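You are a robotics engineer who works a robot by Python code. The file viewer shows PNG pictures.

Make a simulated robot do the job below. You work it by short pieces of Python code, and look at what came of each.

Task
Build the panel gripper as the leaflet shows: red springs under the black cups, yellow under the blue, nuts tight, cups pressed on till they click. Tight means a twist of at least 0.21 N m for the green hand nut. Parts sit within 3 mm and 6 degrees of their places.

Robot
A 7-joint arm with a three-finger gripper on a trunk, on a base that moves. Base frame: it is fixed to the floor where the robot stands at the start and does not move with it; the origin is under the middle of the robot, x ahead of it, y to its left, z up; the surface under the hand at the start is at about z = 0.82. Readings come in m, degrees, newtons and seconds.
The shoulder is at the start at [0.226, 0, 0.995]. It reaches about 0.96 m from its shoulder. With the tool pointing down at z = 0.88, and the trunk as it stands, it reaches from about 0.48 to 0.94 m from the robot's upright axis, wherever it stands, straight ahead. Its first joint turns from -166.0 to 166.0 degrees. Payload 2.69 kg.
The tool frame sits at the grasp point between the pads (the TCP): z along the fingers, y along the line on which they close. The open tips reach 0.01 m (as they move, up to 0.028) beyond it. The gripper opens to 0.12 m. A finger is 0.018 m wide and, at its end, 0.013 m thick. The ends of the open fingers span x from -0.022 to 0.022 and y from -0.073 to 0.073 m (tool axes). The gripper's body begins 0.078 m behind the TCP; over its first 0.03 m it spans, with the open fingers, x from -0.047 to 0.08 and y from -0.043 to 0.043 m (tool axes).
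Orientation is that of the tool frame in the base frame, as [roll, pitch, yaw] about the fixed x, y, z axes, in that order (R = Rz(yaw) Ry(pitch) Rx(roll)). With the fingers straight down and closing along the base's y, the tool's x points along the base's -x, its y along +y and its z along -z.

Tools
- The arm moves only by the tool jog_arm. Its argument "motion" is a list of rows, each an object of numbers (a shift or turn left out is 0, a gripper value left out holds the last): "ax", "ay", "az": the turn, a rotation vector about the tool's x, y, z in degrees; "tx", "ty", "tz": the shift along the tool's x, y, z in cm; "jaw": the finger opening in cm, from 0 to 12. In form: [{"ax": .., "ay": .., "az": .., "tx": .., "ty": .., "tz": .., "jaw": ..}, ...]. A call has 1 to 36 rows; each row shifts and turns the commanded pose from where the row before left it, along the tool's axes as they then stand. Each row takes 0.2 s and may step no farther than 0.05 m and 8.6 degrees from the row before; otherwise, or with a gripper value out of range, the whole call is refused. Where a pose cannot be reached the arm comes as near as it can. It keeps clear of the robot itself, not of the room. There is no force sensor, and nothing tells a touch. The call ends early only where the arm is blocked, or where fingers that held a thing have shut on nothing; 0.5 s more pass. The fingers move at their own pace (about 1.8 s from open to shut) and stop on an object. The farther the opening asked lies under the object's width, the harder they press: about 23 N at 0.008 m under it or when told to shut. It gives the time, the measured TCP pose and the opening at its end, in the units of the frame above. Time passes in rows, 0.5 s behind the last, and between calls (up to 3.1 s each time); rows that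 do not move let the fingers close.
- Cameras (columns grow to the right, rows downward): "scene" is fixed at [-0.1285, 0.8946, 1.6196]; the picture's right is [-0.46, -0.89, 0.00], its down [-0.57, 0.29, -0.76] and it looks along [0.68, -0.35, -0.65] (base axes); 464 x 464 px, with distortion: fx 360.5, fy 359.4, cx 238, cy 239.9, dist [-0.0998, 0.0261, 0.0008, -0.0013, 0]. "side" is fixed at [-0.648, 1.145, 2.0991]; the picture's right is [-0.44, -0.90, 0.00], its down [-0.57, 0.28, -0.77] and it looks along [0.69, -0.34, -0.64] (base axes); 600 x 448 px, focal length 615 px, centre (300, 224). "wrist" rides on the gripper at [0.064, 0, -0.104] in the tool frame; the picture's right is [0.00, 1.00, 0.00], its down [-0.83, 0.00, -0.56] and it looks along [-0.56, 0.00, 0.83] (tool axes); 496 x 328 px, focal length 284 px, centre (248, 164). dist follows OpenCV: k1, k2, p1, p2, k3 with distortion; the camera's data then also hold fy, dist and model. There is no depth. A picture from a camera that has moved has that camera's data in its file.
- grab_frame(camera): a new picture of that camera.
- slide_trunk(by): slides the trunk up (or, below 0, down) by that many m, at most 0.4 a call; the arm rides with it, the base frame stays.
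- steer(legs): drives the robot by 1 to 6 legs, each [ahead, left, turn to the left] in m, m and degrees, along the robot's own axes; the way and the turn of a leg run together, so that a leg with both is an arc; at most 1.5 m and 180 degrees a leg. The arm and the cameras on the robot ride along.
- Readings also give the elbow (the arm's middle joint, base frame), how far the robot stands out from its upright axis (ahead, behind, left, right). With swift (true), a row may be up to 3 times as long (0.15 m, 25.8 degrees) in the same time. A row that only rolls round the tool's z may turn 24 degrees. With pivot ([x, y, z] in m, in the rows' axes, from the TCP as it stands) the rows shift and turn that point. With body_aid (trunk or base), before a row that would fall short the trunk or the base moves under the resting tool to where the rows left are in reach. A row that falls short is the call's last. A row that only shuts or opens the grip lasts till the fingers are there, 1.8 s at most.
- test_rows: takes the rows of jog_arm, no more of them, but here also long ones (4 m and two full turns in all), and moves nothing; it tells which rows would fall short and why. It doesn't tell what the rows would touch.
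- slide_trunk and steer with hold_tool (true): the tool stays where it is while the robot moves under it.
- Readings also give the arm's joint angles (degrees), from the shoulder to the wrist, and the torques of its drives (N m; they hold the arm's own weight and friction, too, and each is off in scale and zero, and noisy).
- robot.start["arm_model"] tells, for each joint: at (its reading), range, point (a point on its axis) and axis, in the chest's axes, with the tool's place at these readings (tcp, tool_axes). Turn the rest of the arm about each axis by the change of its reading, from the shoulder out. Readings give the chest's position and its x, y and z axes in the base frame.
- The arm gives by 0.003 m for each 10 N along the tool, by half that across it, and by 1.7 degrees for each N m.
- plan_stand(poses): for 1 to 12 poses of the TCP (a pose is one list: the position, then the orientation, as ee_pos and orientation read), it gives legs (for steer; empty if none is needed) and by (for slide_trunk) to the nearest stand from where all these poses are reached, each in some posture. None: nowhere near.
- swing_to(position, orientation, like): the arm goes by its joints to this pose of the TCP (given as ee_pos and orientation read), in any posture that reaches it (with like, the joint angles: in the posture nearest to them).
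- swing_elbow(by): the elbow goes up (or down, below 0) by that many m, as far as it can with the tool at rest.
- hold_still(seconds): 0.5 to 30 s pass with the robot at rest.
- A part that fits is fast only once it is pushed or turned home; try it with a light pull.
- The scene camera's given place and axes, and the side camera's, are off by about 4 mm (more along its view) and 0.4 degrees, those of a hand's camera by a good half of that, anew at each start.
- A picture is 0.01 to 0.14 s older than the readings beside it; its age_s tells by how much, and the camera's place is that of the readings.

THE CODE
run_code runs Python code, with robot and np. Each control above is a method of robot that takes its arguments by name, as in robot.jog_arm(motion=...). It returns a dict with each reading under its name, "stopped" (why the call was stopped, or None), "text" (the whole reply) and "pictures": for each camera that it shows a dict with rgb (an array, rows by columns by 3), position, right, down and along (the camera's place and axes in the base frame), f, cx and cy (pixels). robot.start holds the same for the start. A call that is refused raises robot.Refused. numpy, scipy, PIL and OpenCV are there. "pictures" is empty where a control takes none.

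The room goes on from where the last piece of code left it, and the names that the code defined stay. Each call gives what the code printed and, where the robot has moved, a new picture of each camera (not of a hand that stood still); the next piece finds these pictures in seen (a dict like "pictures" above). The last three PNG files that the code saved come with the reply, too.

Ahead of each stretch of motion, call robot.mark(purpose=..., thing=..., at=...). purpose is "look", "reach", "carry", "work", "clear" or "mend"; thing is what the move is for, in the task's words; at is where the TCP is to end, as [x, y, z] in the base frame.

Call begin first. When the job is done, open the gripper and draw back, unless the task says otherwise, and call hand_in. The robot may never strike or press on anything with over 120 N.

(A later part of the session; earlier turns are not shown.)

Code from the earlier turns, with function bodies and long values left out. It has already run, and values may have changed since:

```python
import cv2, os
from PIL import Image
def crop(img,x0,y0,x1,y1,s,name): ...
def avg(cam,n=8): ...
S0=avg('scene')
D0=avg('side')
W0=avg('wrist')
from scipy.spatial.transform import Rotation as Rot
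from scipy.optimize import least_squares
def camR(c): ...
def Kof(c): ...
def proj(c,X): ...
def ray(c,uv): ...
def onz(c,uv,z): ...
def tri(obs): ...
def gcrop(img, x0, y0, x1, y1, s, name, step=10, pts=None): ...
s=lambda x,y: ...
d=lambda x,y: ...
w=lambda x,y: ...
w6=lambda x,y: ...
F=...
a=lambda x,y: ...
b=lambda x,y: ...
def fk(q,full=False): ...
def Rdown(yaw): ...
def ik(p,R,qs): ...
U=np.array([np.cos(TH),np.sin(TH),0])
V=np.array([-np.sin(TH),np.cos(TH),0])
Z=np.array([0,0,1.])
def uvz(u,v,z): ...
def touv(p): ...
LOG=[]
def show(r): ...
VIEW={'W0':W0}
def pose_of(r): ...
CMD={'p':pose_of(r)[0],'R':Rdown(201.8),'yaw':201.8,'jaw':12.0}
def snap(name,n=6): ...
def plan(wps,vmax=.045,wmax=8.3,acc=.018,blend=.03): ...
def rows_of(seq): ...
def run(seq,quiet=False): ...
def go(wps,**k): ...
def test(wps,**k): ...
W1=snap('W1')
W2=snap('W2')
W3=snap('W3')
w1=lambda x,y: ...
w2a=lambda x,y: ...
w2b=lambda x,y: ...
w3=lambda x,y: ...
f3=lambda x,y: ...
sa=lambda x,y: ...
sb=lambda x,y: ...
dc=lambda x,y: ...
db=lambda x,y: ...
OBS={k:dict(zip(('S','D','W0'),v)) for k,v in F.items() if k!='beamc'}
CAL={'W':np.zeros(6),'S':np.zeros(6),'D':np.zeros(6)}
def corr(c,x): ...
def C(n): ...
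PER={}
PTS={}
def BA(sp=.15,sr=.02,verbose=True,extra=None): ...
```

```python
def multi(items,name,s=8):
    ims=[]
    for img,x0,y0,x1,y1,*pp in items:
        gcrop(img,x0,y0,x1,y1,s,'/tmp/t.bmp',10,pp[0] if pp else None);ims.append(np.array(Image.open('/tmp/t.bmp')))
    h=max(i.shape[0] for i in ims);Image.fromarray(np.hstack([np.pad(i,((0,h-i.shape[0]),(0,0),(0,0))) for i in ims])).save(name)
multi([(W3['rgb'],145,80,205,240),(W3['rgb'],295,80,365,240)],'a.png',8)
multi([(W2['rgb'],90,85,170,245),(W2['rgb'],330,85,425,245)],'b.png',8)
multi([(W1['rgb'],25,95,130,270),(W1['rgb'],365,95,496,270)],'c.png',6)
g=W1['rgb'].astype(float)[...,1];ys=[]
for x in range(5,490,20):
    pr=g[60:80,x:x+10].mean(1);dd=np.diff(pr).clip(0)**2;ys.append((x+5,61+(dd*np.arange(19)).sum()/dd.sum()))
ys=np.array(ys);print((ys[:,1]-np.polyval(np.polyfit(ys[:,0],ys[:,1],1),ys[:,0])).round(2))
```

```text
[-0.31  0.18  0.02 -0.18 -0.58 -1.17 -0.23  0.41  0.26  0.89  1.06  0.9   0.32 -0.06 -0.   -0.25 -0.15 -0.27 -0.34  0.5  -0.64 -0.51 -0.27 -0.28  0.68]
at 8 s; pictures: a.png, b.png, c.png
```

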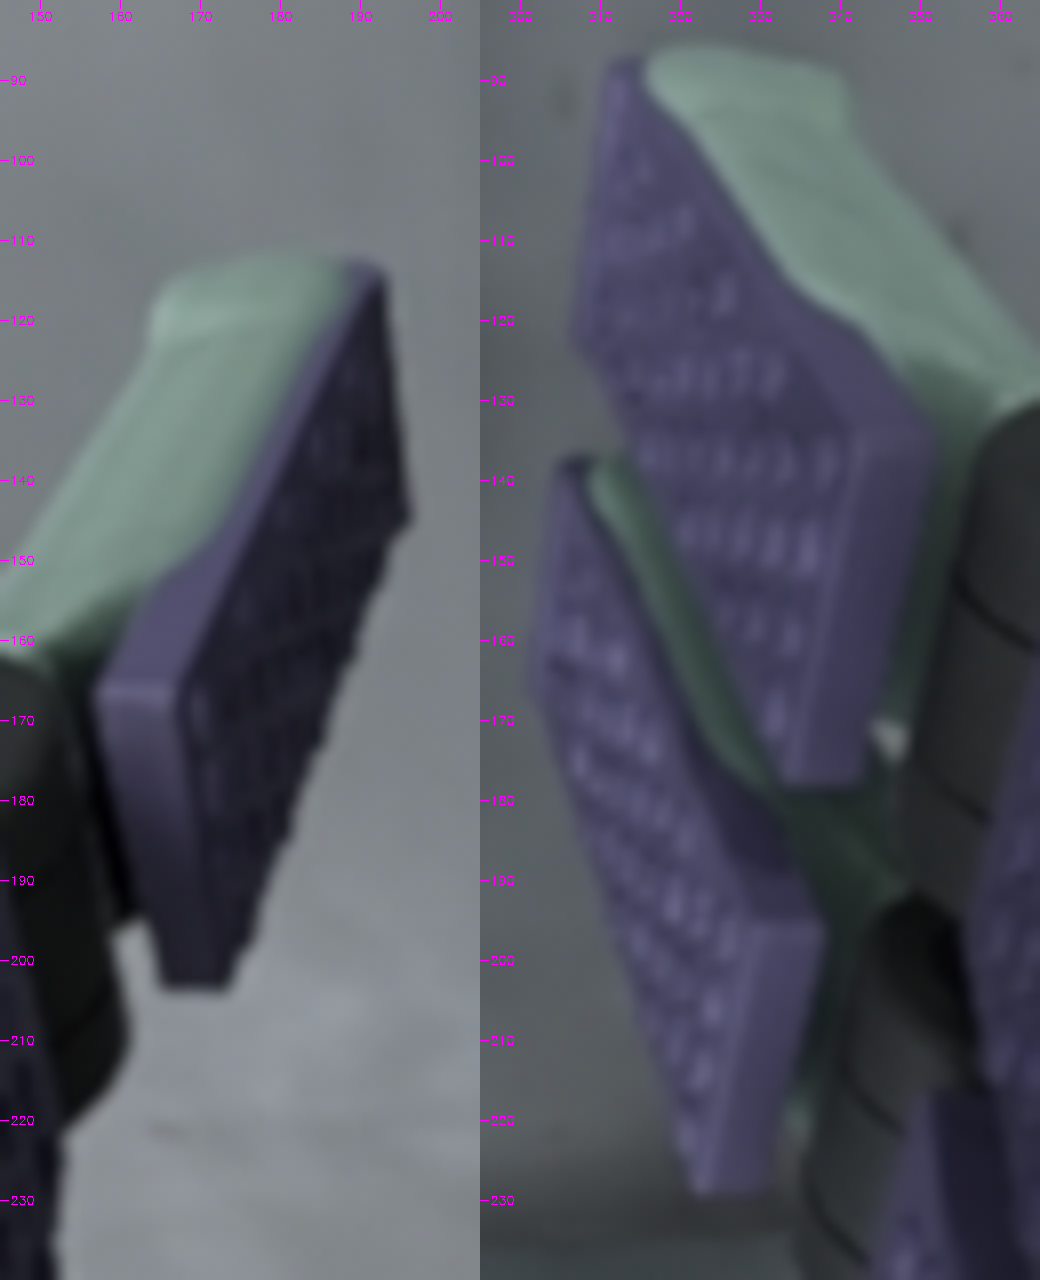

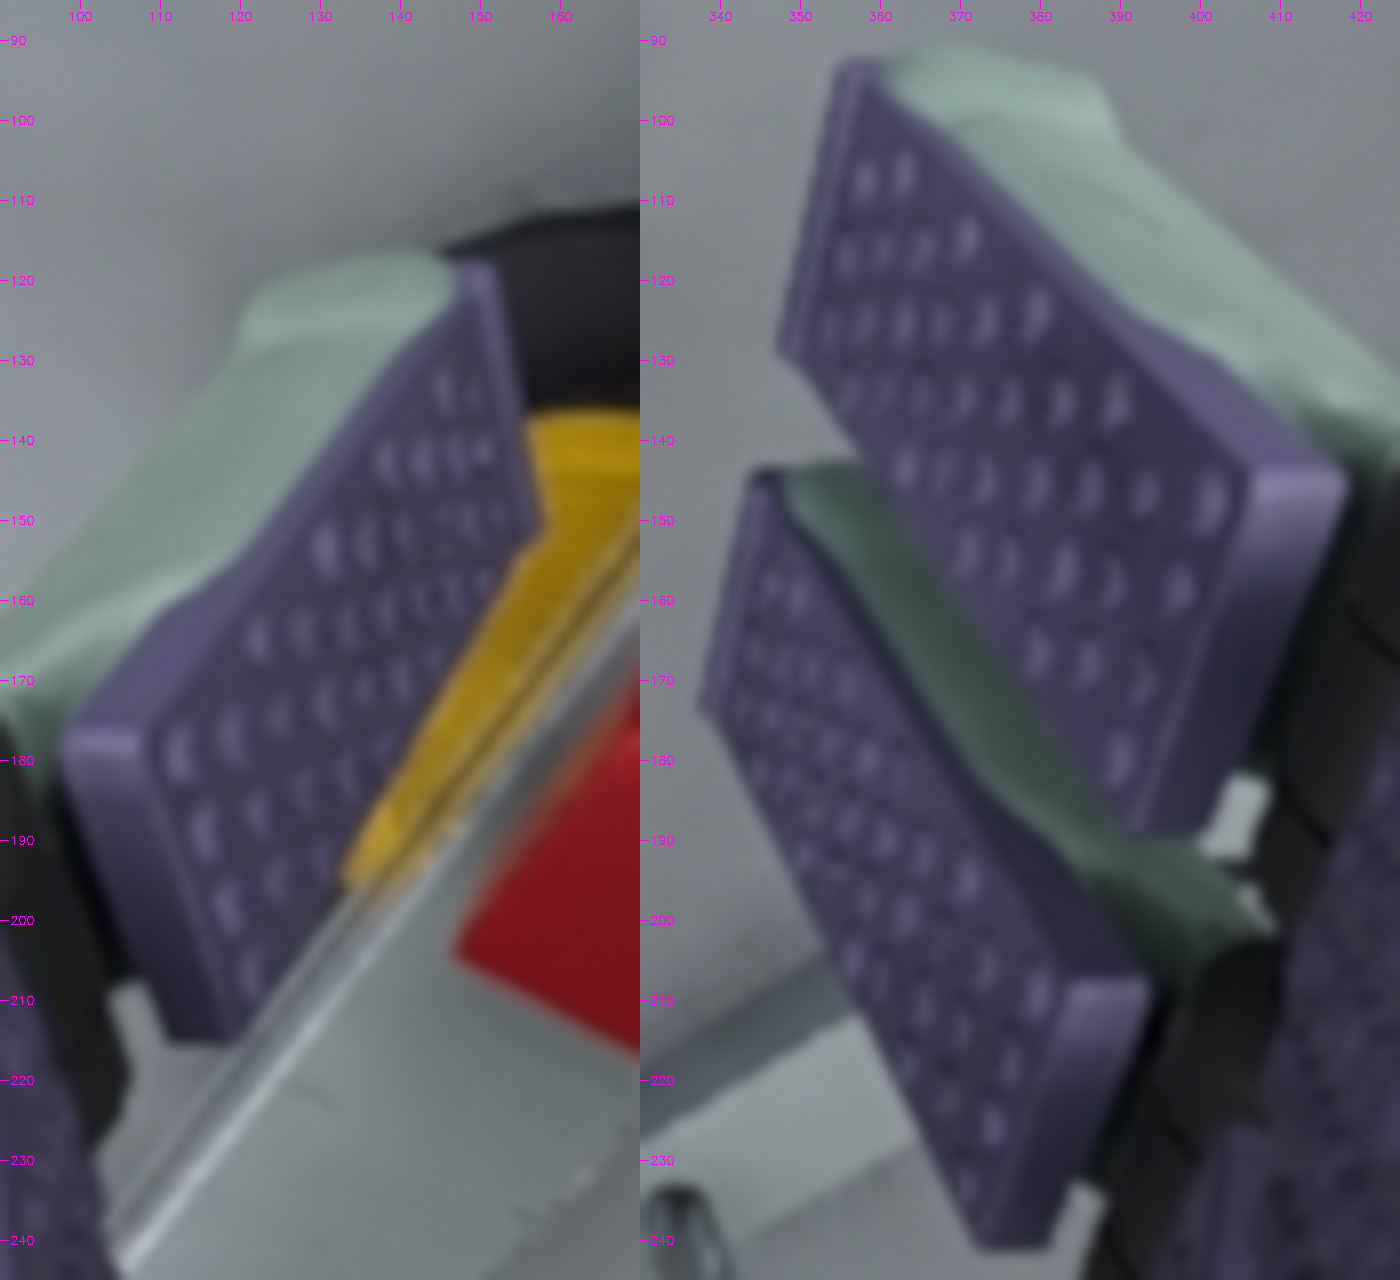

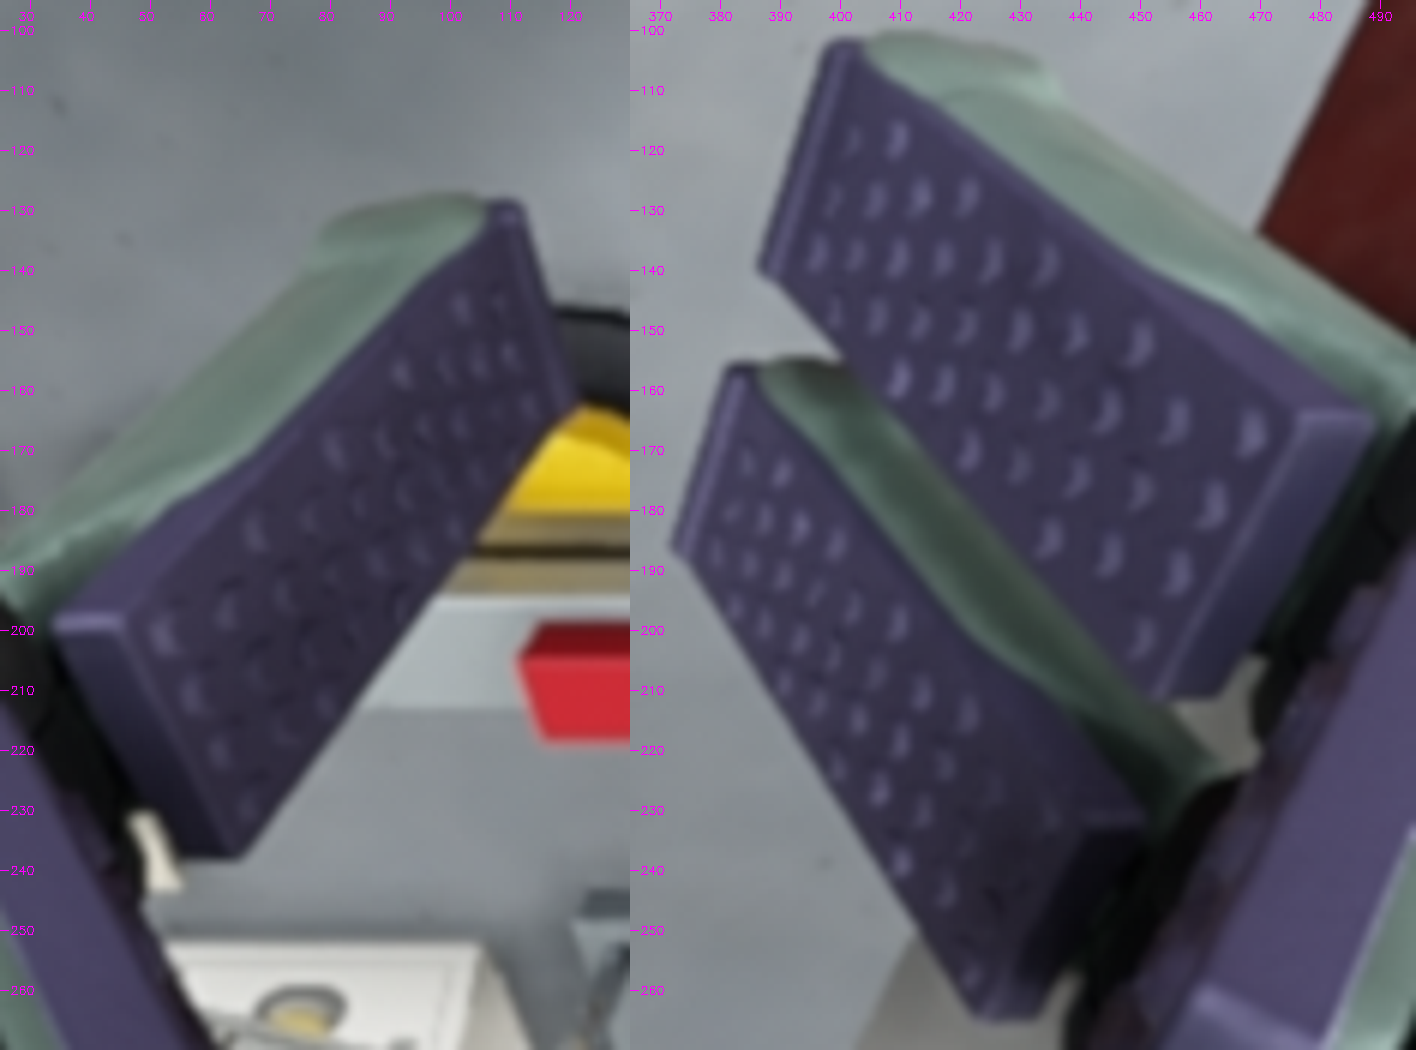

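```python
L3=lambda x,y:(145+x/8,80+y/8);R3=lambda x,y:(295+(x-480)/8,80+y/8)
L2=lambda x,y:(90+x/8,85+y/8);R2=lambda x,y:(330+(x-640)/8,85+y/8)
L1=lambda x,y:(25+x/6,95+y/6);R1=lambda x,y:(365+(x-630)/6,95+y/6)
# per finger: tip near(+x), tip far(-x), root near, root far
FG={.055:[[L3(385,260),L3(413,522),L3(174,684),L3(230,993)],[R3(607,58),R3(570,343),R3(856,425),R3(783,787)],[R3(555,456),R3(525,690),R3(750,919),R3(692,1194)]],
 .0902:[[L2(493,259),L2(548,537),L2(142,733),L2(238,1046)],[R2(836,57),R2(775,357),R2(1255,471),R2(1125,840)],[R2(749,467),R2(696,712),R2(1070,982),R2(980,1251)]],
 .12:[[L1(521,200),L1(584,408),L1(122,616),L1(241,860)],[R1(828,38),R1(757,272),R1(1300,412),R1(1151,701)],[R1(727,363),R1(669,549),R1(1086,817),R1(982,1021)]]}
ang=np.radians(33.9)
NOM=dict(position=np.array([.064,0,-.104]),right=np.array([0,1.,0]),down=np.array([-np.cos(ang),0,-np.sin(ang)]),along=np.array([-np.sin(ang),0,np.cos(ang)]),f=284.2,cx=248.,cy=164.)
print(np.degrees(Rot.from_matrix(camR(NOM)).as_rotvec()))
def fres(cw,y):
    c=corr(NOM,cw);a_,b_,Lp,dy,dy2=y[:5];res=[]
    for (op,o),zt in zip(FG.items(),y[5:8]):
        for (xc,sg),uv in zip([(0,-1),(b_,1),(-b_,1)],o):
            h=op*500+dy;h2=op*500+dy2
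            X=np.array([[xc+a_,sg*h,zt],[xc-a_,sg*h,zt],[xc+a_,sg*h2,zt-Lp],[xc-a_,sg*h2,zt-Lp]])/1000
            res.append((proj(c,X)-np.array(uv)).ravel())
    return np.concatenate(res)
def ff(x): return np.r_[fres(x[:6],x[6:])/.3,x[:6]/np.r_[[2.5]*3,[.25]*3],(x[13]-10)/.5]
rr=least_squares(ff,np.r_[np.zeros(6),9,13,35,0,0,25,20,10]);print(rr.x,np.sqrt(np.diag(np.linalg.inv(rr.jac.T@rr.jac))));print(fres(rr.x[:6],rr.x[6:]).round(1))
```

```text
[-26.5543 -26.5543  87.1271]
[-0.9093 -2.1194  1.6964  0.2755 -0.0464 -0.3305  8.9771 12.9948 45.9245  0.3974  2.1881 27.2599 20.2365  9.8964] [0.1508 0.3528 0.4707 0.092  0.0643 0.0235 0.0279 0.0361 0.1711 0.1016 0.0854 0.5033 0.4967 0.4904]
[-0.1  0.2 -0.1 -0.4 -0.4 -0.1 -0.2 -0.1  0.4 -0.2  0.4 -0.2  0.3  0.3  0.1 -0.6  0.4  0.1  0.4 -0.1  0.6  0.1  0.7 -0.5  1.1  1.2  0.7 -0.5  0.2  0.4  1.4
  0.9 -0.3  0.4 -0.7 -0.3 -0.6  0.5 -0.9  0.4 -0.6  0.7 -0.5 -0.2 -0.3  0.3 -1.4  1.  -0.1  0.1 -0.6 -0.1 -1.2 -0.6 -0.  -0.2  0.3  0.1  0.2 -0.3  1.1 -0.3
 -0.2 -0.1  0.4 -0.1  0.5 -0.3  0.7 -1.2 -1.  -0.1]
at 8 s; pictures: none, as the robot has not moved
```

```python
CT=corr(NOM,rr.x[:6]); FX=rr.x.copy(); FCOV=np.linalg.inv(rr.jac.T@rr.jac)[:6,:6]*4
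def given_in_tool():
    ps=[];rs=[]
    for k,c in VIEW.items():
        if k[0]=='W':
            p,R=c['ee'];ps.append(camR(NOM).T@(R.T@(c['position']-p)-NOM['position'])*1000);rs.append(np.degrees(Rot.from_matrix(camR(NOM).T@R.T@camR(c)).as_rotvec()))
    return np.c_[ps,rs]
G=given_in_tool();print(G,G.mean(0))
for c,l in ((W0,robot.start),(W1,LOG[0])):
    A=np.array(l['chest axes']);print(A@(c['position']-np.array(l['chest position'])),np.degrees(Rot.from_matrix(A@camR(c)).as_euler('xyz')))
SAME=[['m1','m2','m3','m4'],['nutA','nutB'],['blk1','blk2'],['blu1','blu2'],['red1','red2'],['yel1','yel2'],['Lhole','Shole','Lc1','Lc2','Sc1','Sc2','Sc3'],['Lp2top','Sp2top'],['bc1','bc2'],['r1','r2','r3','r4']]
def extra(cal,per,X):
    G=given_in_tool();res=[]
    for g_ in SAME:
        z=np.array([X[n][2] for n in g_ if n in X]);res+=list((z-z.mean())/.0002)
    cov=FCOV+np.diag(np.r_[[.7**2]*3,[.1**2]*3]/len(G))
    res+=list(np.linalg.solve(np.linalg.cholesky(cov),cal['W']+G.mean(0)-FX[:6]))
    return np.array(res)
import functools
BA(sp=.3,sr=.05,extra=extra)
```

```text
[[-0.7924 -0.4001  0.5617  0.2126  0.3218 -0.2785]
 [ 0.2213 -0.2421 -0.1482 -0.0034  0.1236 -0.152 ]
 [-1.7269 -1.0941  0.2192  0.0769  0.1749 -0.2643]
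 [-0.9438  0.7981  0.7906  0.0254  0.1545 -0.1552]] [-0.8105 -0.2346  0.3558  0.0779  0.1937 -0.2125]
[0.1399 0.3706 0.2568] [146.213   -0.0118  90.3104]
[0.141  0.3706 0.2565] [146.2071  -0.0111  90.1937]
W0 rms 0.17 [] [-0.03  0.11 -0.07 -0.01 -0.03  0.04]
W1 rms 0.38 [('r1', array([ 0.3, -0.7])), ('r2', array([-1.1,  0.5]))] [-0.11  0.14  0.01  0.01  0.03 -0.03]
W2 rms 0.23 [('r2', array([-0. , -0.9]))] [-0.04 -0.08 -0.13 -0.02 -0.01  0.04]
W3 rms 0.24 [] [-0.06 -0.23  0.17  0.01  0.    0.  ]
S rms 0.19 [] []
D rms 0.2 [] []
cost 66.13181979081631 W [-0.6508 -2.0126  1.0723  0.0626 -0.1477 -0.0071] sd [0.4511 0.6444 0.8925 0.0821 0.0694 0.063 ]
[ 1.4976 -4.0823  3.0837  0.0628 -0.0008  0.1015] [1.6631 1.1622 1.0548 0.0856 0.1071 0.0657]
m1 [0.8595 0.2702 0.8256]
m2 [0.5202 0.2723 0.8255]
m3 [ 0.52   -0.0284  0.8255]
m4 [ 0.8596 -0.0302  0.8256]
nutA [0.815 0.222 0.848]
nutB [0.6073 0.0457 0.848 ]
blk1 [0.7837 0.1571 0.8635]
blk2 [0.7827 0.0131 0.8635]
blu1 [0.684  0.1674 0.8635]
blu2 [0.6094 0.1801 0.8635]
red1 [0.7352 0.2317 0.8655]
red2 [0.7212 0.0737 0.8655]
yel1 [0.6911 0.2344 0.8674]
yel2 [0.6857 0.0164 0.8674]
Lhole [0.9129 0.6063 0.8356]
Shole [0.9428 0.4292 0.8356]
Lc2 [0.8845 0.4925 0.8356]
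Lc1 [0.9098 0.7233 0.8355]
Sc2 [0.8652 0.447  0.8355]
Sc3 [0.8641 0.4161 0.8355]
Sc1 [1.0222 0.4412 0.8355]
Lp2top [0.9007 0.506  0.8878]
Sp2top [0.8805 0.4309 0.8879]
studL [0.6774 0.5845 0.9371]
bc1 [0.695  0.621  0.9035]
bc2 [0.6571 0.6211 0.9034]
r1 [0.6899 0.5227 0.9203]
r2 [0.6616 0.5234 0.9202]
r3 [0.6613 0.4846 0.9202]
r4 [0.6908 0.4834 0.9202]
at 8 s; pictures: none, as the robot has not moved
```

```python
def overlay(c,x0,y0,x1,y1,s,name,lines,img=None):
    gcrop(c['rgb'] if img is None else img,x0,y0,x1,y1,s,'/tmp/t.bmp',10);im=np.array(Image.open('/tmp/t.bmp'))
    for i,l in enumerate(lines):
        col=(0,255,255)
        if isinstance(l,tuple): l,col=l
        uv=(np.atleast_2d(proj(c,l))-[x0,y0])*s-.5
        if len(uv)==1: cv2.circle(im,tuple(np.round(uv[0]).astype(int)),2,col,-1)
        else: cv2.polylines(im,[np.round(uv*16).astype(np.int32)],False,col,1,cv2.LINE_AA,4)
    Image.fromarray(im).save(name)
def circ(p,r,n=48): t=np.linspace(0,2*np.pi,n+1);return np.array(p)+r*np.c_[np.cos(t),np.sin(t),0*t]
def rect(u0,u1,v0,v1,z): return np.array([uvz(u0,v0,z),uvz(u1,v0,z),uvz(u1,v1,z),uvz(u0,v1,z),uvz(u0,v0,z)])
c=C('W2')
for uv in [(662,247),(949,468),(456,524),(735,712)]: print('base',touv(onz(c,w2a(*uv),.9035)))
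for z in (.9075,.9095,.9115):
    print(z,[touv(onz(c,w2a(*uv),z))[:2] for uv in [(616,317),(930,551),(404,599),(698,799)]])
sl=onz(c,w2a(665,696),.9371);print(touv(sl))
overlay(c,180,55,290,170,10,'a.png',[circ(sl,.004),circ(sl-Z*.0336,.004),rect(.6575,.6965,.6015,.6065,.9035),(rect(.6575,.6965,.6015,.6065,.9095),(255,255,0)),rect(.6575,.6965,.5625,.5675,.9035),(rect(.6575,.6965,.5625,.5675,.9095),(255,255,0))])
c=C('W3');h=onz(c,f3(735,285),.8356)
overlay(c,215,70,275,120,16,'b.png',[circ(h,.005),circ(h-Z*.012,.005)])
print(touv(onz(c,w3(108,437),.8236)),touv(onz(c,w3(91,529),.8356)))
```

```text
base [0.6566 0.6089 0.9035]
base [0.6945 0.6088 0.9035]
base [0.657  0.5707 0.9035]
base [0.695  0.5708 0.9035]
0.9075 [array([0.6566, 0.6016]), array([0.6978, 0.6015]), array([0.6568, 0.5616]), array([0.6974, 0.5608])]
0.9095 [array([0.6563, 0.6023]), array([0.6971, 0.6022]), array([0.6565, 0.5627]), array([0.6966, 0.5619])]
0.9115 [array([0.656 , 0.6029]), array([0.6964, 0.6029]), array([0.6563, 0.5638]), array([0.6959, 0.563 ])]
[0.6775 0.5843 0.9371]
[0.867  0.4506 0.8236] [0.8654 0.4474 0.8356]
at 8 s; pictures: a.png, b.png
```

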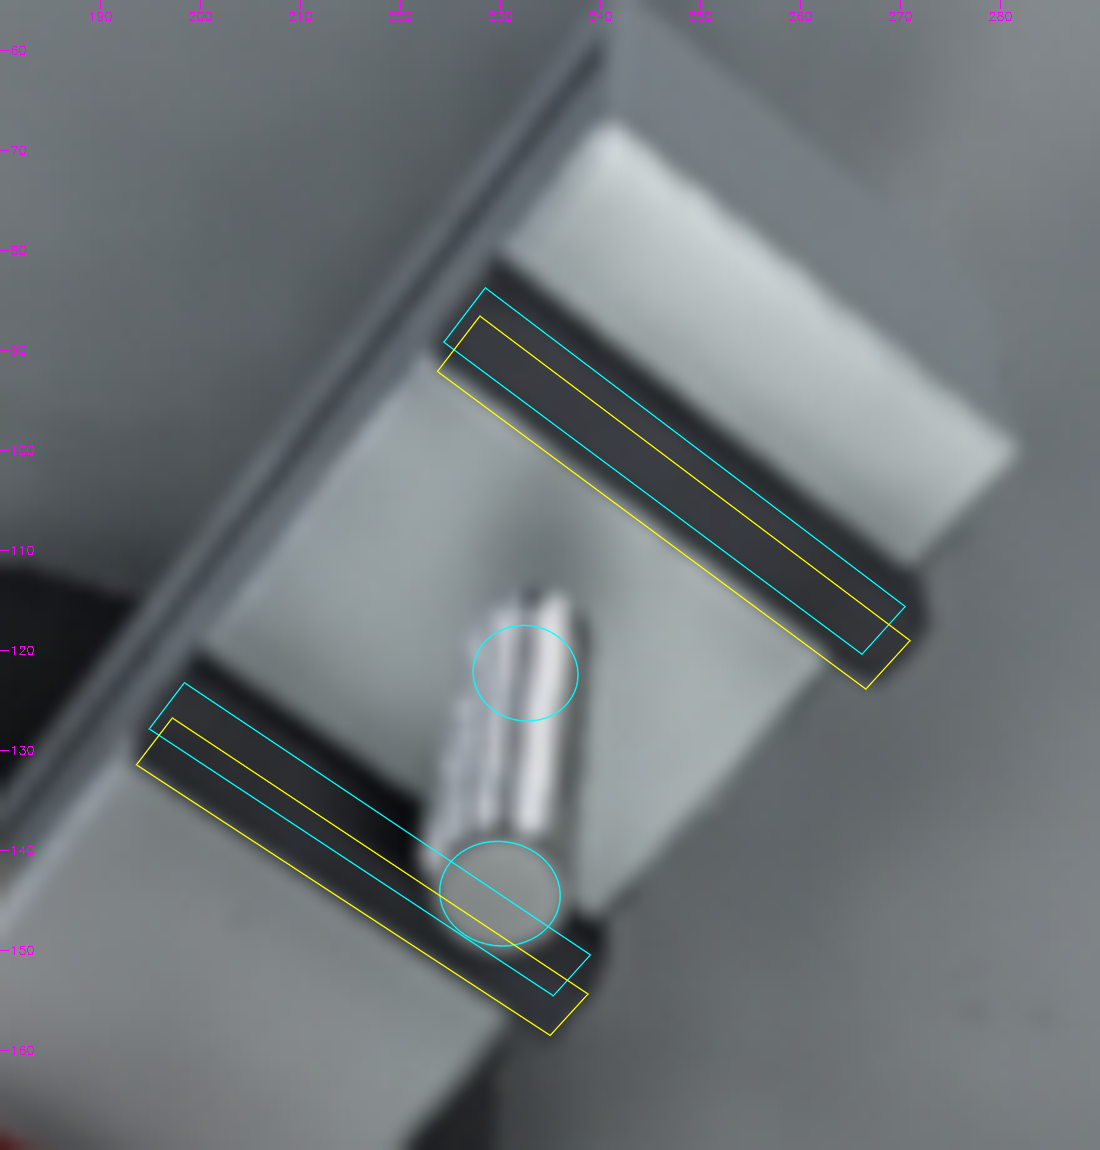

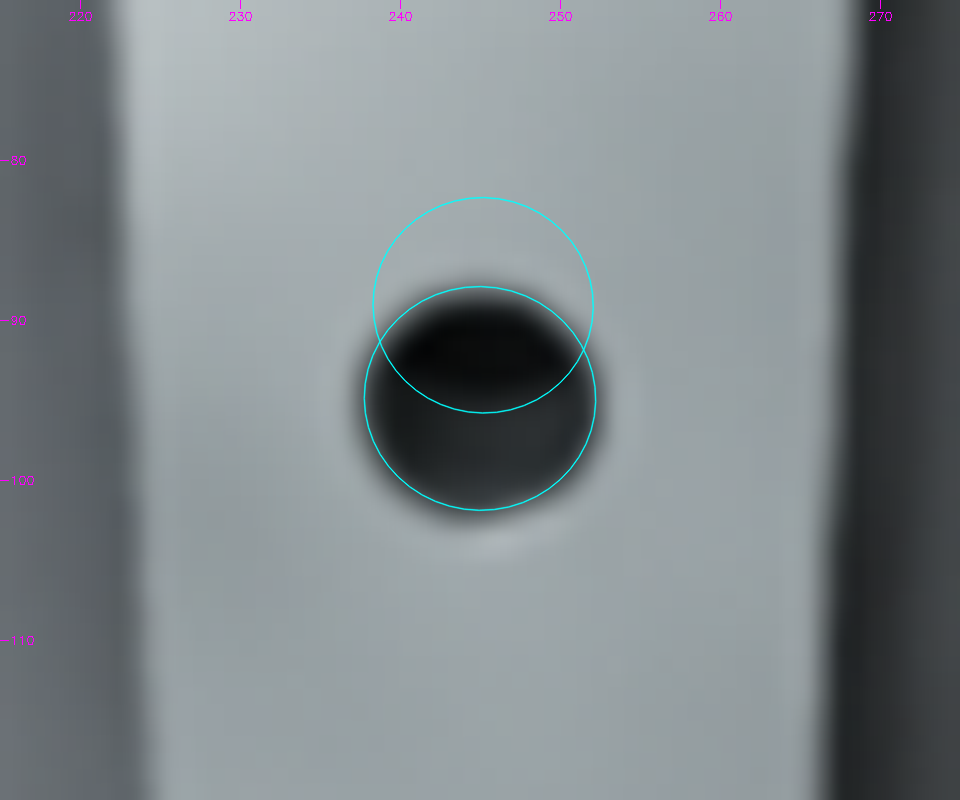

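```python
def tool_true(n):
    c=C(n);R=camR(c)@camR(CT).T;return c['position']-R@CT['position'],R
def yaw_of(R): return np.degrees(np.arctan2(R[1,0],R[0,0]))%360
from scipy.ndimage import map_coordinates,gaussian_filter1d
def edge1(g,p,n,half=4):
    t=np.arange(-half,half+.01,.1);pts=np.array(p)[None]+t[:,None]*np.array(n)[None]
    v=map_coordinates(g,[pts[:,1]-.5,pts[:,0]-.5],order=3,mode='nearest');dv=np.abs(gaussian_filter1d(v,4,order=1));i=dv.argmax();return pts[i],dv[i]*10
c=C('W3');g=c['rgb'].astype(float).mean(2)
Ls=np.array([onz(c,edge1(g,(219+y*9.5/217,y),(1,0))[0],.8356) for y in range(5,212,6)])
Rs=np.array([onz(c,edge1(g,(272-y*10/217,y),(1,0))[0],.8356) for y in range(5,212,6)])
def ldir(Pp): d_=np.linalg.svd(Pp-Pp.mean(0))[2][0];return np.degrees(np.arctan2(d_[1],d_[0]))%180
p,R=tool_true('W3')
print(ldir(Ls),ldir(Rs),'width',((Rs-Ls)@R[:,1]).mean(),'tool',touv(p),yaw_of(R),'hole in tool',R.T@(h-p))
byaw=(ldir(Ls)+ldir(Rs))/2
tgt=CMD['p']+(h+Z*.021-p);print(touv(tgt))
go([(tgt+Z*.035,CMD['yaw']+byaw-yaw_of(R),4.4),(tgt,None,4.2,.015)])
W4=snap('W4')
gcrop(W4['rgb'],150,50,350,250,6,'a.png',10)
```

```text
105.36109118420794 105.40047745523779 width 0.030380832020138308 tool [0.9167 0.6104 0.9242] 105.48929729086271 hole in tool [-0.0043 -0.0034  0.0886]
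[0.9132 0.606  0.8574]
t 8.9 stopped None pos [0.6185, 0.9053, 0.8562] ori [-180.0, 0.0, 105.5] open 0.043
  q [4.5, 99.7, -89.9, 59.8, -81.6, 95.0, -28.1] tau [-0.11, 24.75, 9.15, -0.64, -0.08, -0.15, -0.05] elbow [0.5061, 0.5646, 1.0532] base [-0.0318, 0.3351, 21.8] chest [0.0858, 0.3879, 0.9955]
  rows 5 cmd uv [0.9132 0.606  0.8574] err mm(uvz) [-0.6  1.7 -1.2] deg [-0.    0.    0.01]
at 9 s; pictures: scene, wrist, side, a.png
```

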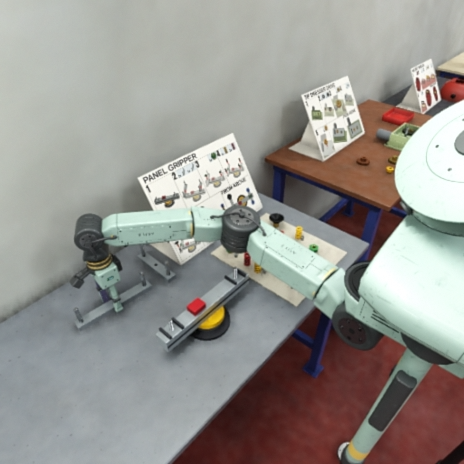

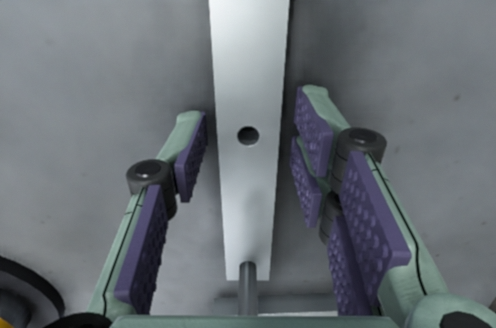

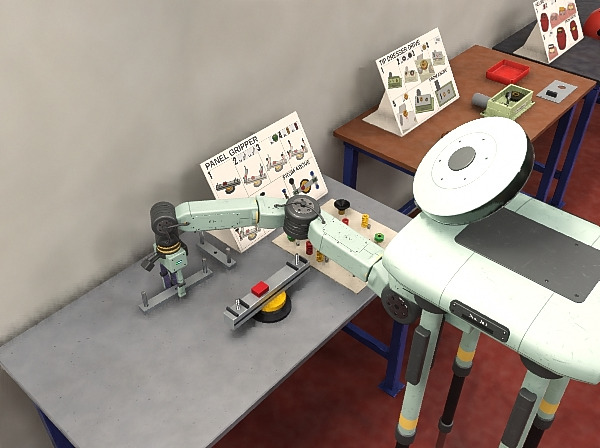

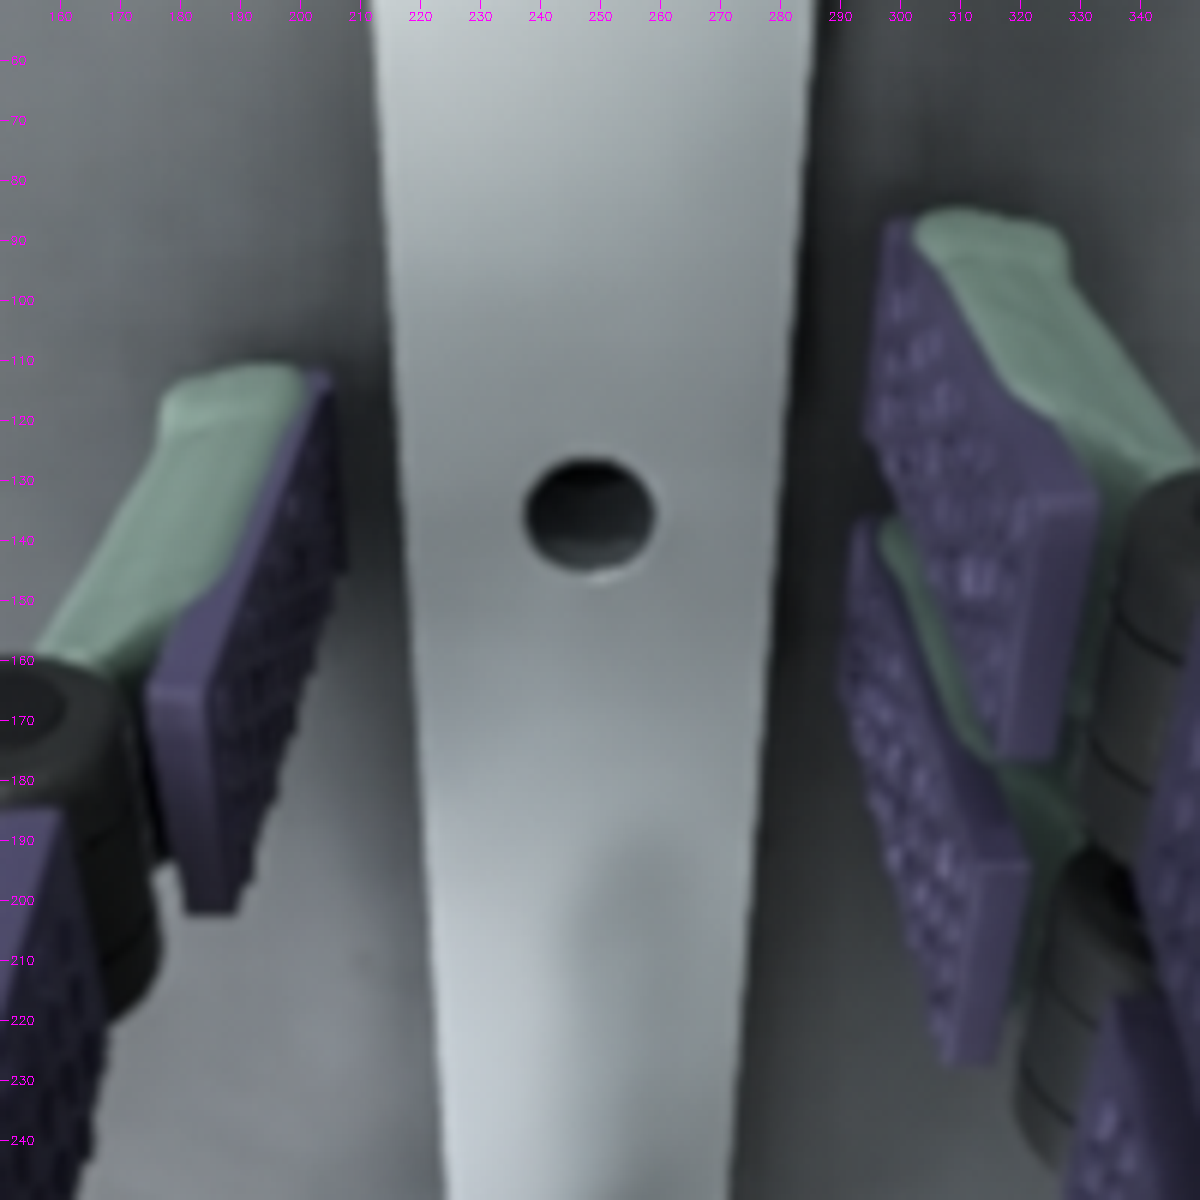

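```python
def fit_circle(c,P0,r,free_r=True,ang=(0,360),ch=None,half=3,free_z=False,n=60):
    g=c['rgb'].astype(float);g=g.mean(2) if ch is None else g@np.array(ch,float)
    P0=np.array(P0,float)
    angs=np.radians(np.concatenate([np.linspace(a_,b_,max(4,int(n*(b_-a_)/360))) for a_,b_ in np.reshape(ang,(-1,2))]))
    for it in range(3):
        dirs=np.c_[np.cos(angs),np.sin(angs),0*angs];uv=proj(c,P0+r*dirs);uv2=proj(c,P0+r*1.1*dirs)
        nn=(uv2-uv);nn/=np.linalg.norm(nn,axis=1)[:,None]
        E=[edge1(g,a_,b_,half)[0] for a_,b_ in zip(uv,nn)];RY=np.array([ray(c,e) for e in E])
        def f(x):
            z=x[2] if free_z else P0[2];rr_=x[2] if (free_r and not free_z) else r
            Pp=c['position']+RY*((z-c['position'][2])/RY[:,2])[:,None]
            return (np.linalg.norm(Pp[:,:2]-x[:2],axis=1)-rr_)*1000
        s_=least_squares(f,[P0[0],P0[1],P0[2] if free_z else r],loss='cauchy',f_scale=.15,x_scale=.001)
        P0[:2]=s_.x[:2]
        if free_z:P0[2]=s_.x[2]
        elif free_r:r=s_.x[2]
        half=max(1.5,half*.6)
    return P0,r,np.median(abs(s_.fun))
def TC(n): c=dict(CT);c['rgb']=VIEW[n]['rgb'];return c
def bar_edges(c,z,y0,w=.03,xs=np.arange(-.06,.045,.004)):
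    g=c['rgb'].astype(float).mean(2);out=[]
    for sg in(-1,1):
        E=np.array([onz(c,edge1(g,proj(c,[x,y0+sg*w/2,z]),(1,0),3)[0],z) for x in xs])
        s_=least_squares(lambda k:(k[0]*E[:,0]+k[1]-E[:,1])*1000,[0,y0+sg*w/2],loss='cauchy',f_scale=.1,x_scale=.001);out.append(s_.x)
    l,r_=out;return dict(y=(l[1]+r_[1])/2,w=r_[1]-l[1],ang=np.degrees((l[0]+r_[0])/2),dw=r_[0]-l[0])
for n,z in(('W3',.0886),('W4',.021)):
    c=TC(n);p,R=tool_true(n);hh=R.T@(h-p)
    o=fit_circle(c,hh,.0053);print(n,hh,o,bar_edges(c,hh[2],o[0][1]),touv(p),touv(p-VIEW[n]['cmd'][0]),np.degrees(Rot.from_matrix(R@VIEW[n]['cmd'][1].T).as_rotvec()))
    OBS['Lhole'][n]=tuple(proj(c,o[0]))
print(touv(tri([(C(n),OBS['Lhole'][n]) for n in('W3','W4')])[0]));print(given_in_tool())
```

```text
W3 [-0.0043 -0.0034  0.0886] (array([-0.0047, -0.0034,  0.0886]), np.float64(0.005055833207264575), np.float64(0.06786324546766923)) {'y': np.float64(-0.003214231024974627), 'w': np.float64(0.03036892355978462), 'ang': np.float64(0.07404762524376292), 'dw': np.float64(-0.00026377843227260887)} [0.9167 0.6104 0.9242] [-0.0003  0.0004 -0.0008] [-0.0605 -0.0606 -0.1107]
W4 [0.0003 0.0003 0.021 ] (array([-0.0004, -0.001 ,  0.021 ]), np.float64(0.0052011966115318616), np.float64(0.04315251267506936)) {'y': np.float64(-0.0008499583558160143), 'w': np.float64(0.030303928232260198), 'ang': np.float64(-0.07461529968765712), 'dw': np.float64(-0.0009391724370174283)} [0.9124 0.6061 0.8566] [-0.0007  0.0001 -0.0008] [-0.0819 -0.1253 -0.0325]
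[0.9122 0.6064 0.8368]
[[-0.7924 -0.4001  0.5617  0.2126  0.3218 -0.2785]
 [ 0.2213 -0.2421 -0.1482 -0.0034  0.1236 -0.152 ]
 [-1.7269 -1.0941  0.2192  0.0769  0.1749 -0.2643]
 [-0.9438  0.7981  0.7906  0.0254  0.1545 -0.1552]
 [-0.3474  1.1932  1.1632  0.1007  0.1604 -0.2341]]
at 9 s; pictures: none, as the robot has not moved
```

```python
def grip(j,quiet=False): return run([(CMD['p'],CMD['yaw'],j,CMD['R'])],quiet)
grip(2.0)
robot.mark(purpose='carry',thing='long cross bar',at=list(uvz(.6775,.5845,.937)))
go([(CMD['p']+Z*.075,None,None),(uvz(.76,.61,.995),170,None),(uvz(.70,.61,.99),202,None)],blend=.04)
W5=snap('W5')
gcrop(W5['rgb'],0,0,496,328,3,'a.png',20)
```

```text
t 9.7 stopped None pos [0.6183, 0.9052, 0.8564] ori [-179.9, 0.0, 105.5] open 0.0296
  q [4.5, 99.7, -89.9, 59.8, -81.6, 95.0, -28.1] tau [-0.26, 24.48, 9.44, -0.9, -0.18, -0.22, -0.11] elbow [0.5061, 0.5646, 1.0532] base [-0.0318, 0.3351, 21.8] chest [0.0857, 0.3878, 0.9955]
  rows 1 cmd uv [0.9132 0.606  0.8574] err mm(uvz) [-0.8  1.7 -1. ] deg [-0.03  0.1   0.01]
t 11.5 stopped stopped in row 7: the held thing left the tool; the commanded pose is now the measured one pos [0.5456, 0.8774, 0.9635] ori [-179.9, 0.0, 138.3] open 0.0204
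  q [9.9, 107.5, -80.9, 74.0, -75.2, 103.2, -49.2] tau [-1.15, 21.15, 9.81, -2.15, 0.04, 0.0, -0.03] elbow [0.505, 0.5304, 1.1083] base [-0.0318, 0.3351, 21.8] chest [0.0859, 0.3879, 0.9954]
  rows 15 cmd uv [0.7  0.61 0.99] err mm(uvz) [134.6  -0.9 -26.5] deg [ -0.1    0.02 -63.7 ]
clock: 11.5
ee_pos: [0.5456, 0.8774, 0.9635]
orientation: [-179.9, 0.0, 138.3]
opening: 0.0204
joint angles: [9.9, 107.5, -80.9, 74.0, -75.2, 103.2, -49.2]
joint torques: [-1.15, 21.15, 9.81, -2.15, 0.04, 0.0, -0.03]
elbow: [0.505, 0.5304, 1.1083]
joints allow a turn about the tool's z of: [220.0, -120.0]
trunk travel left (down, up): [-0.572, 0.041]
robot x, y, heading: [-0.0318, 0.3351, 21.8]
stands out: [0.784, 0.306, 0.367, 0.306]
chest position: [0.0859, 0.3879, 0.9954]
chest axes: [[0.9284, 0.3716, -0.0001], [-0.3716, 0.9284, -0.0001], [0.0001, 0.0001, 1.0]]
stopped in row 7: the held thing left the tool; the commanded pose is now the measured one
Traceback (most recent call last):
  File "code20", line 5, in <module>
    go([(CMD['p']+Z*.075,None,None),(uvz(.76,.61,.995),170,None),(uvz(.70,.61,.99),202,None)],blend=.04)
    ~~^^^^^^^^^^^^^^^^^^^^^^^^^^^^^^^^^^^^^^^^^^^^^^^^^^^^^^^^^^^^^^^^^^^^^^^^^^^^^^^^^^^^^^^^^^^^^^^^^^
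  File "code9", line 54, in go
    def go(wps,**k): return run(plan(wps,**k))
                            ~~~^^^^^^^^^^^^^^^
  File "code9", line 52, in run
    if r['stopped']: print(r['text']); raise RuntimeError('stopped')
                                       ^^^^^^^^^^^^^^^^^^^^^^^^^^^^^
RuntimeError: stopped
at 11 s; pictures: scene, wrist, side
```

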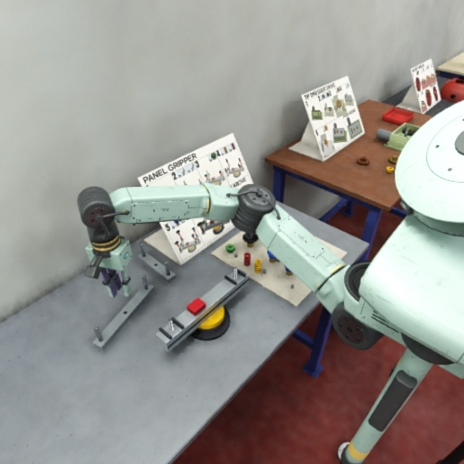

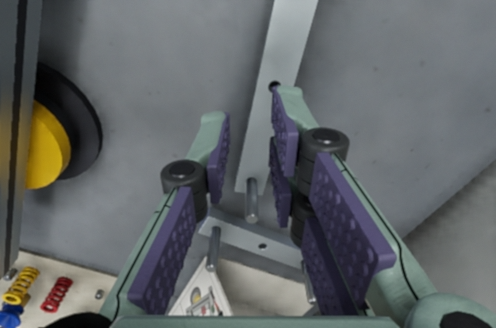

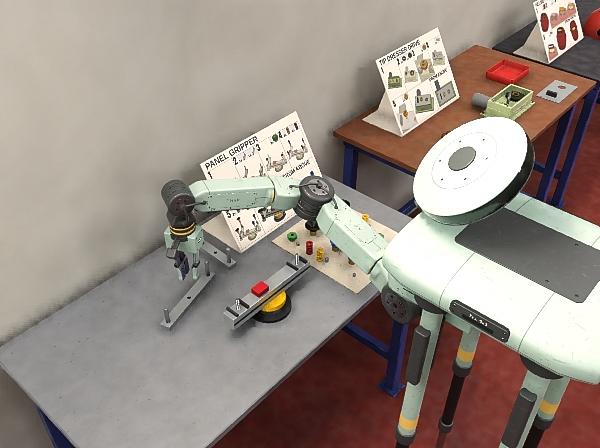

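```python
def resync():
    p,R=pose_of(LOG[-1]);y=yaw_of(R);y+=360*round((CMD['yaw']-y)/360);CMD.update(p=p,R=R,yaw=y)
resync();CMD['R']=Rdown(CMD['yaw']);print(CMD)
W5=snap('W5')
def enh(img):
    g=img.astype(float).mean(2);g=(g-cv2.GaussianBlur(g,(0,0),8))*8+128;return np.repeat(g.clip(0,255).astype(np.uint8)[...,None],3,2)
gcrop(W5['rgb'],0,0,496,328,3,'a.png',20)
def ortho(c,u0,u1,v0,v1,z,res=.0005,img=None):
    uu,vv=np.meshgrid(np.arange(u0,u1,res),np.arange(v0,v1,res),indexing='ij')
    X=uu.reshape(-1,1)*U+vv.reshape(-1,1)*V+z*Z;uv=proj(c,X).reshape(uu.shape+(2,)).astype(np.float32)-.5
    return cv2.remap(c['rgb'] if img is None else img,uv[...,0],uv[...,1],cv2.INTER_CUBIC)
Image.fromarray(np.vstack([np.hstack([ortho(C(n),.72,1.08,.40,.76,.822,.0005,enh(VIEW[n]['rgb'])) for n in ns]) for ns in(('W2','W3'),('W4','W5'))])).save('b.png')
S1=avg('scene');gcrop(S1['rgb'],75,235,195,355,9,'c.png')
```

```text
{'p': array([0.5456, 0.8774, 0.9635]), 'R': array([[-0.7466,  0.6652,  0.    ],
       [ 0.6652,  0.7466,  0.    ],
       [ 0.    ,  0.    , -1.    ]]), 'yaw': np.float64(138.3), 'jaw': np.float64(2.0)}
at 11 s; pictures: a.png, b.png, c.png
```

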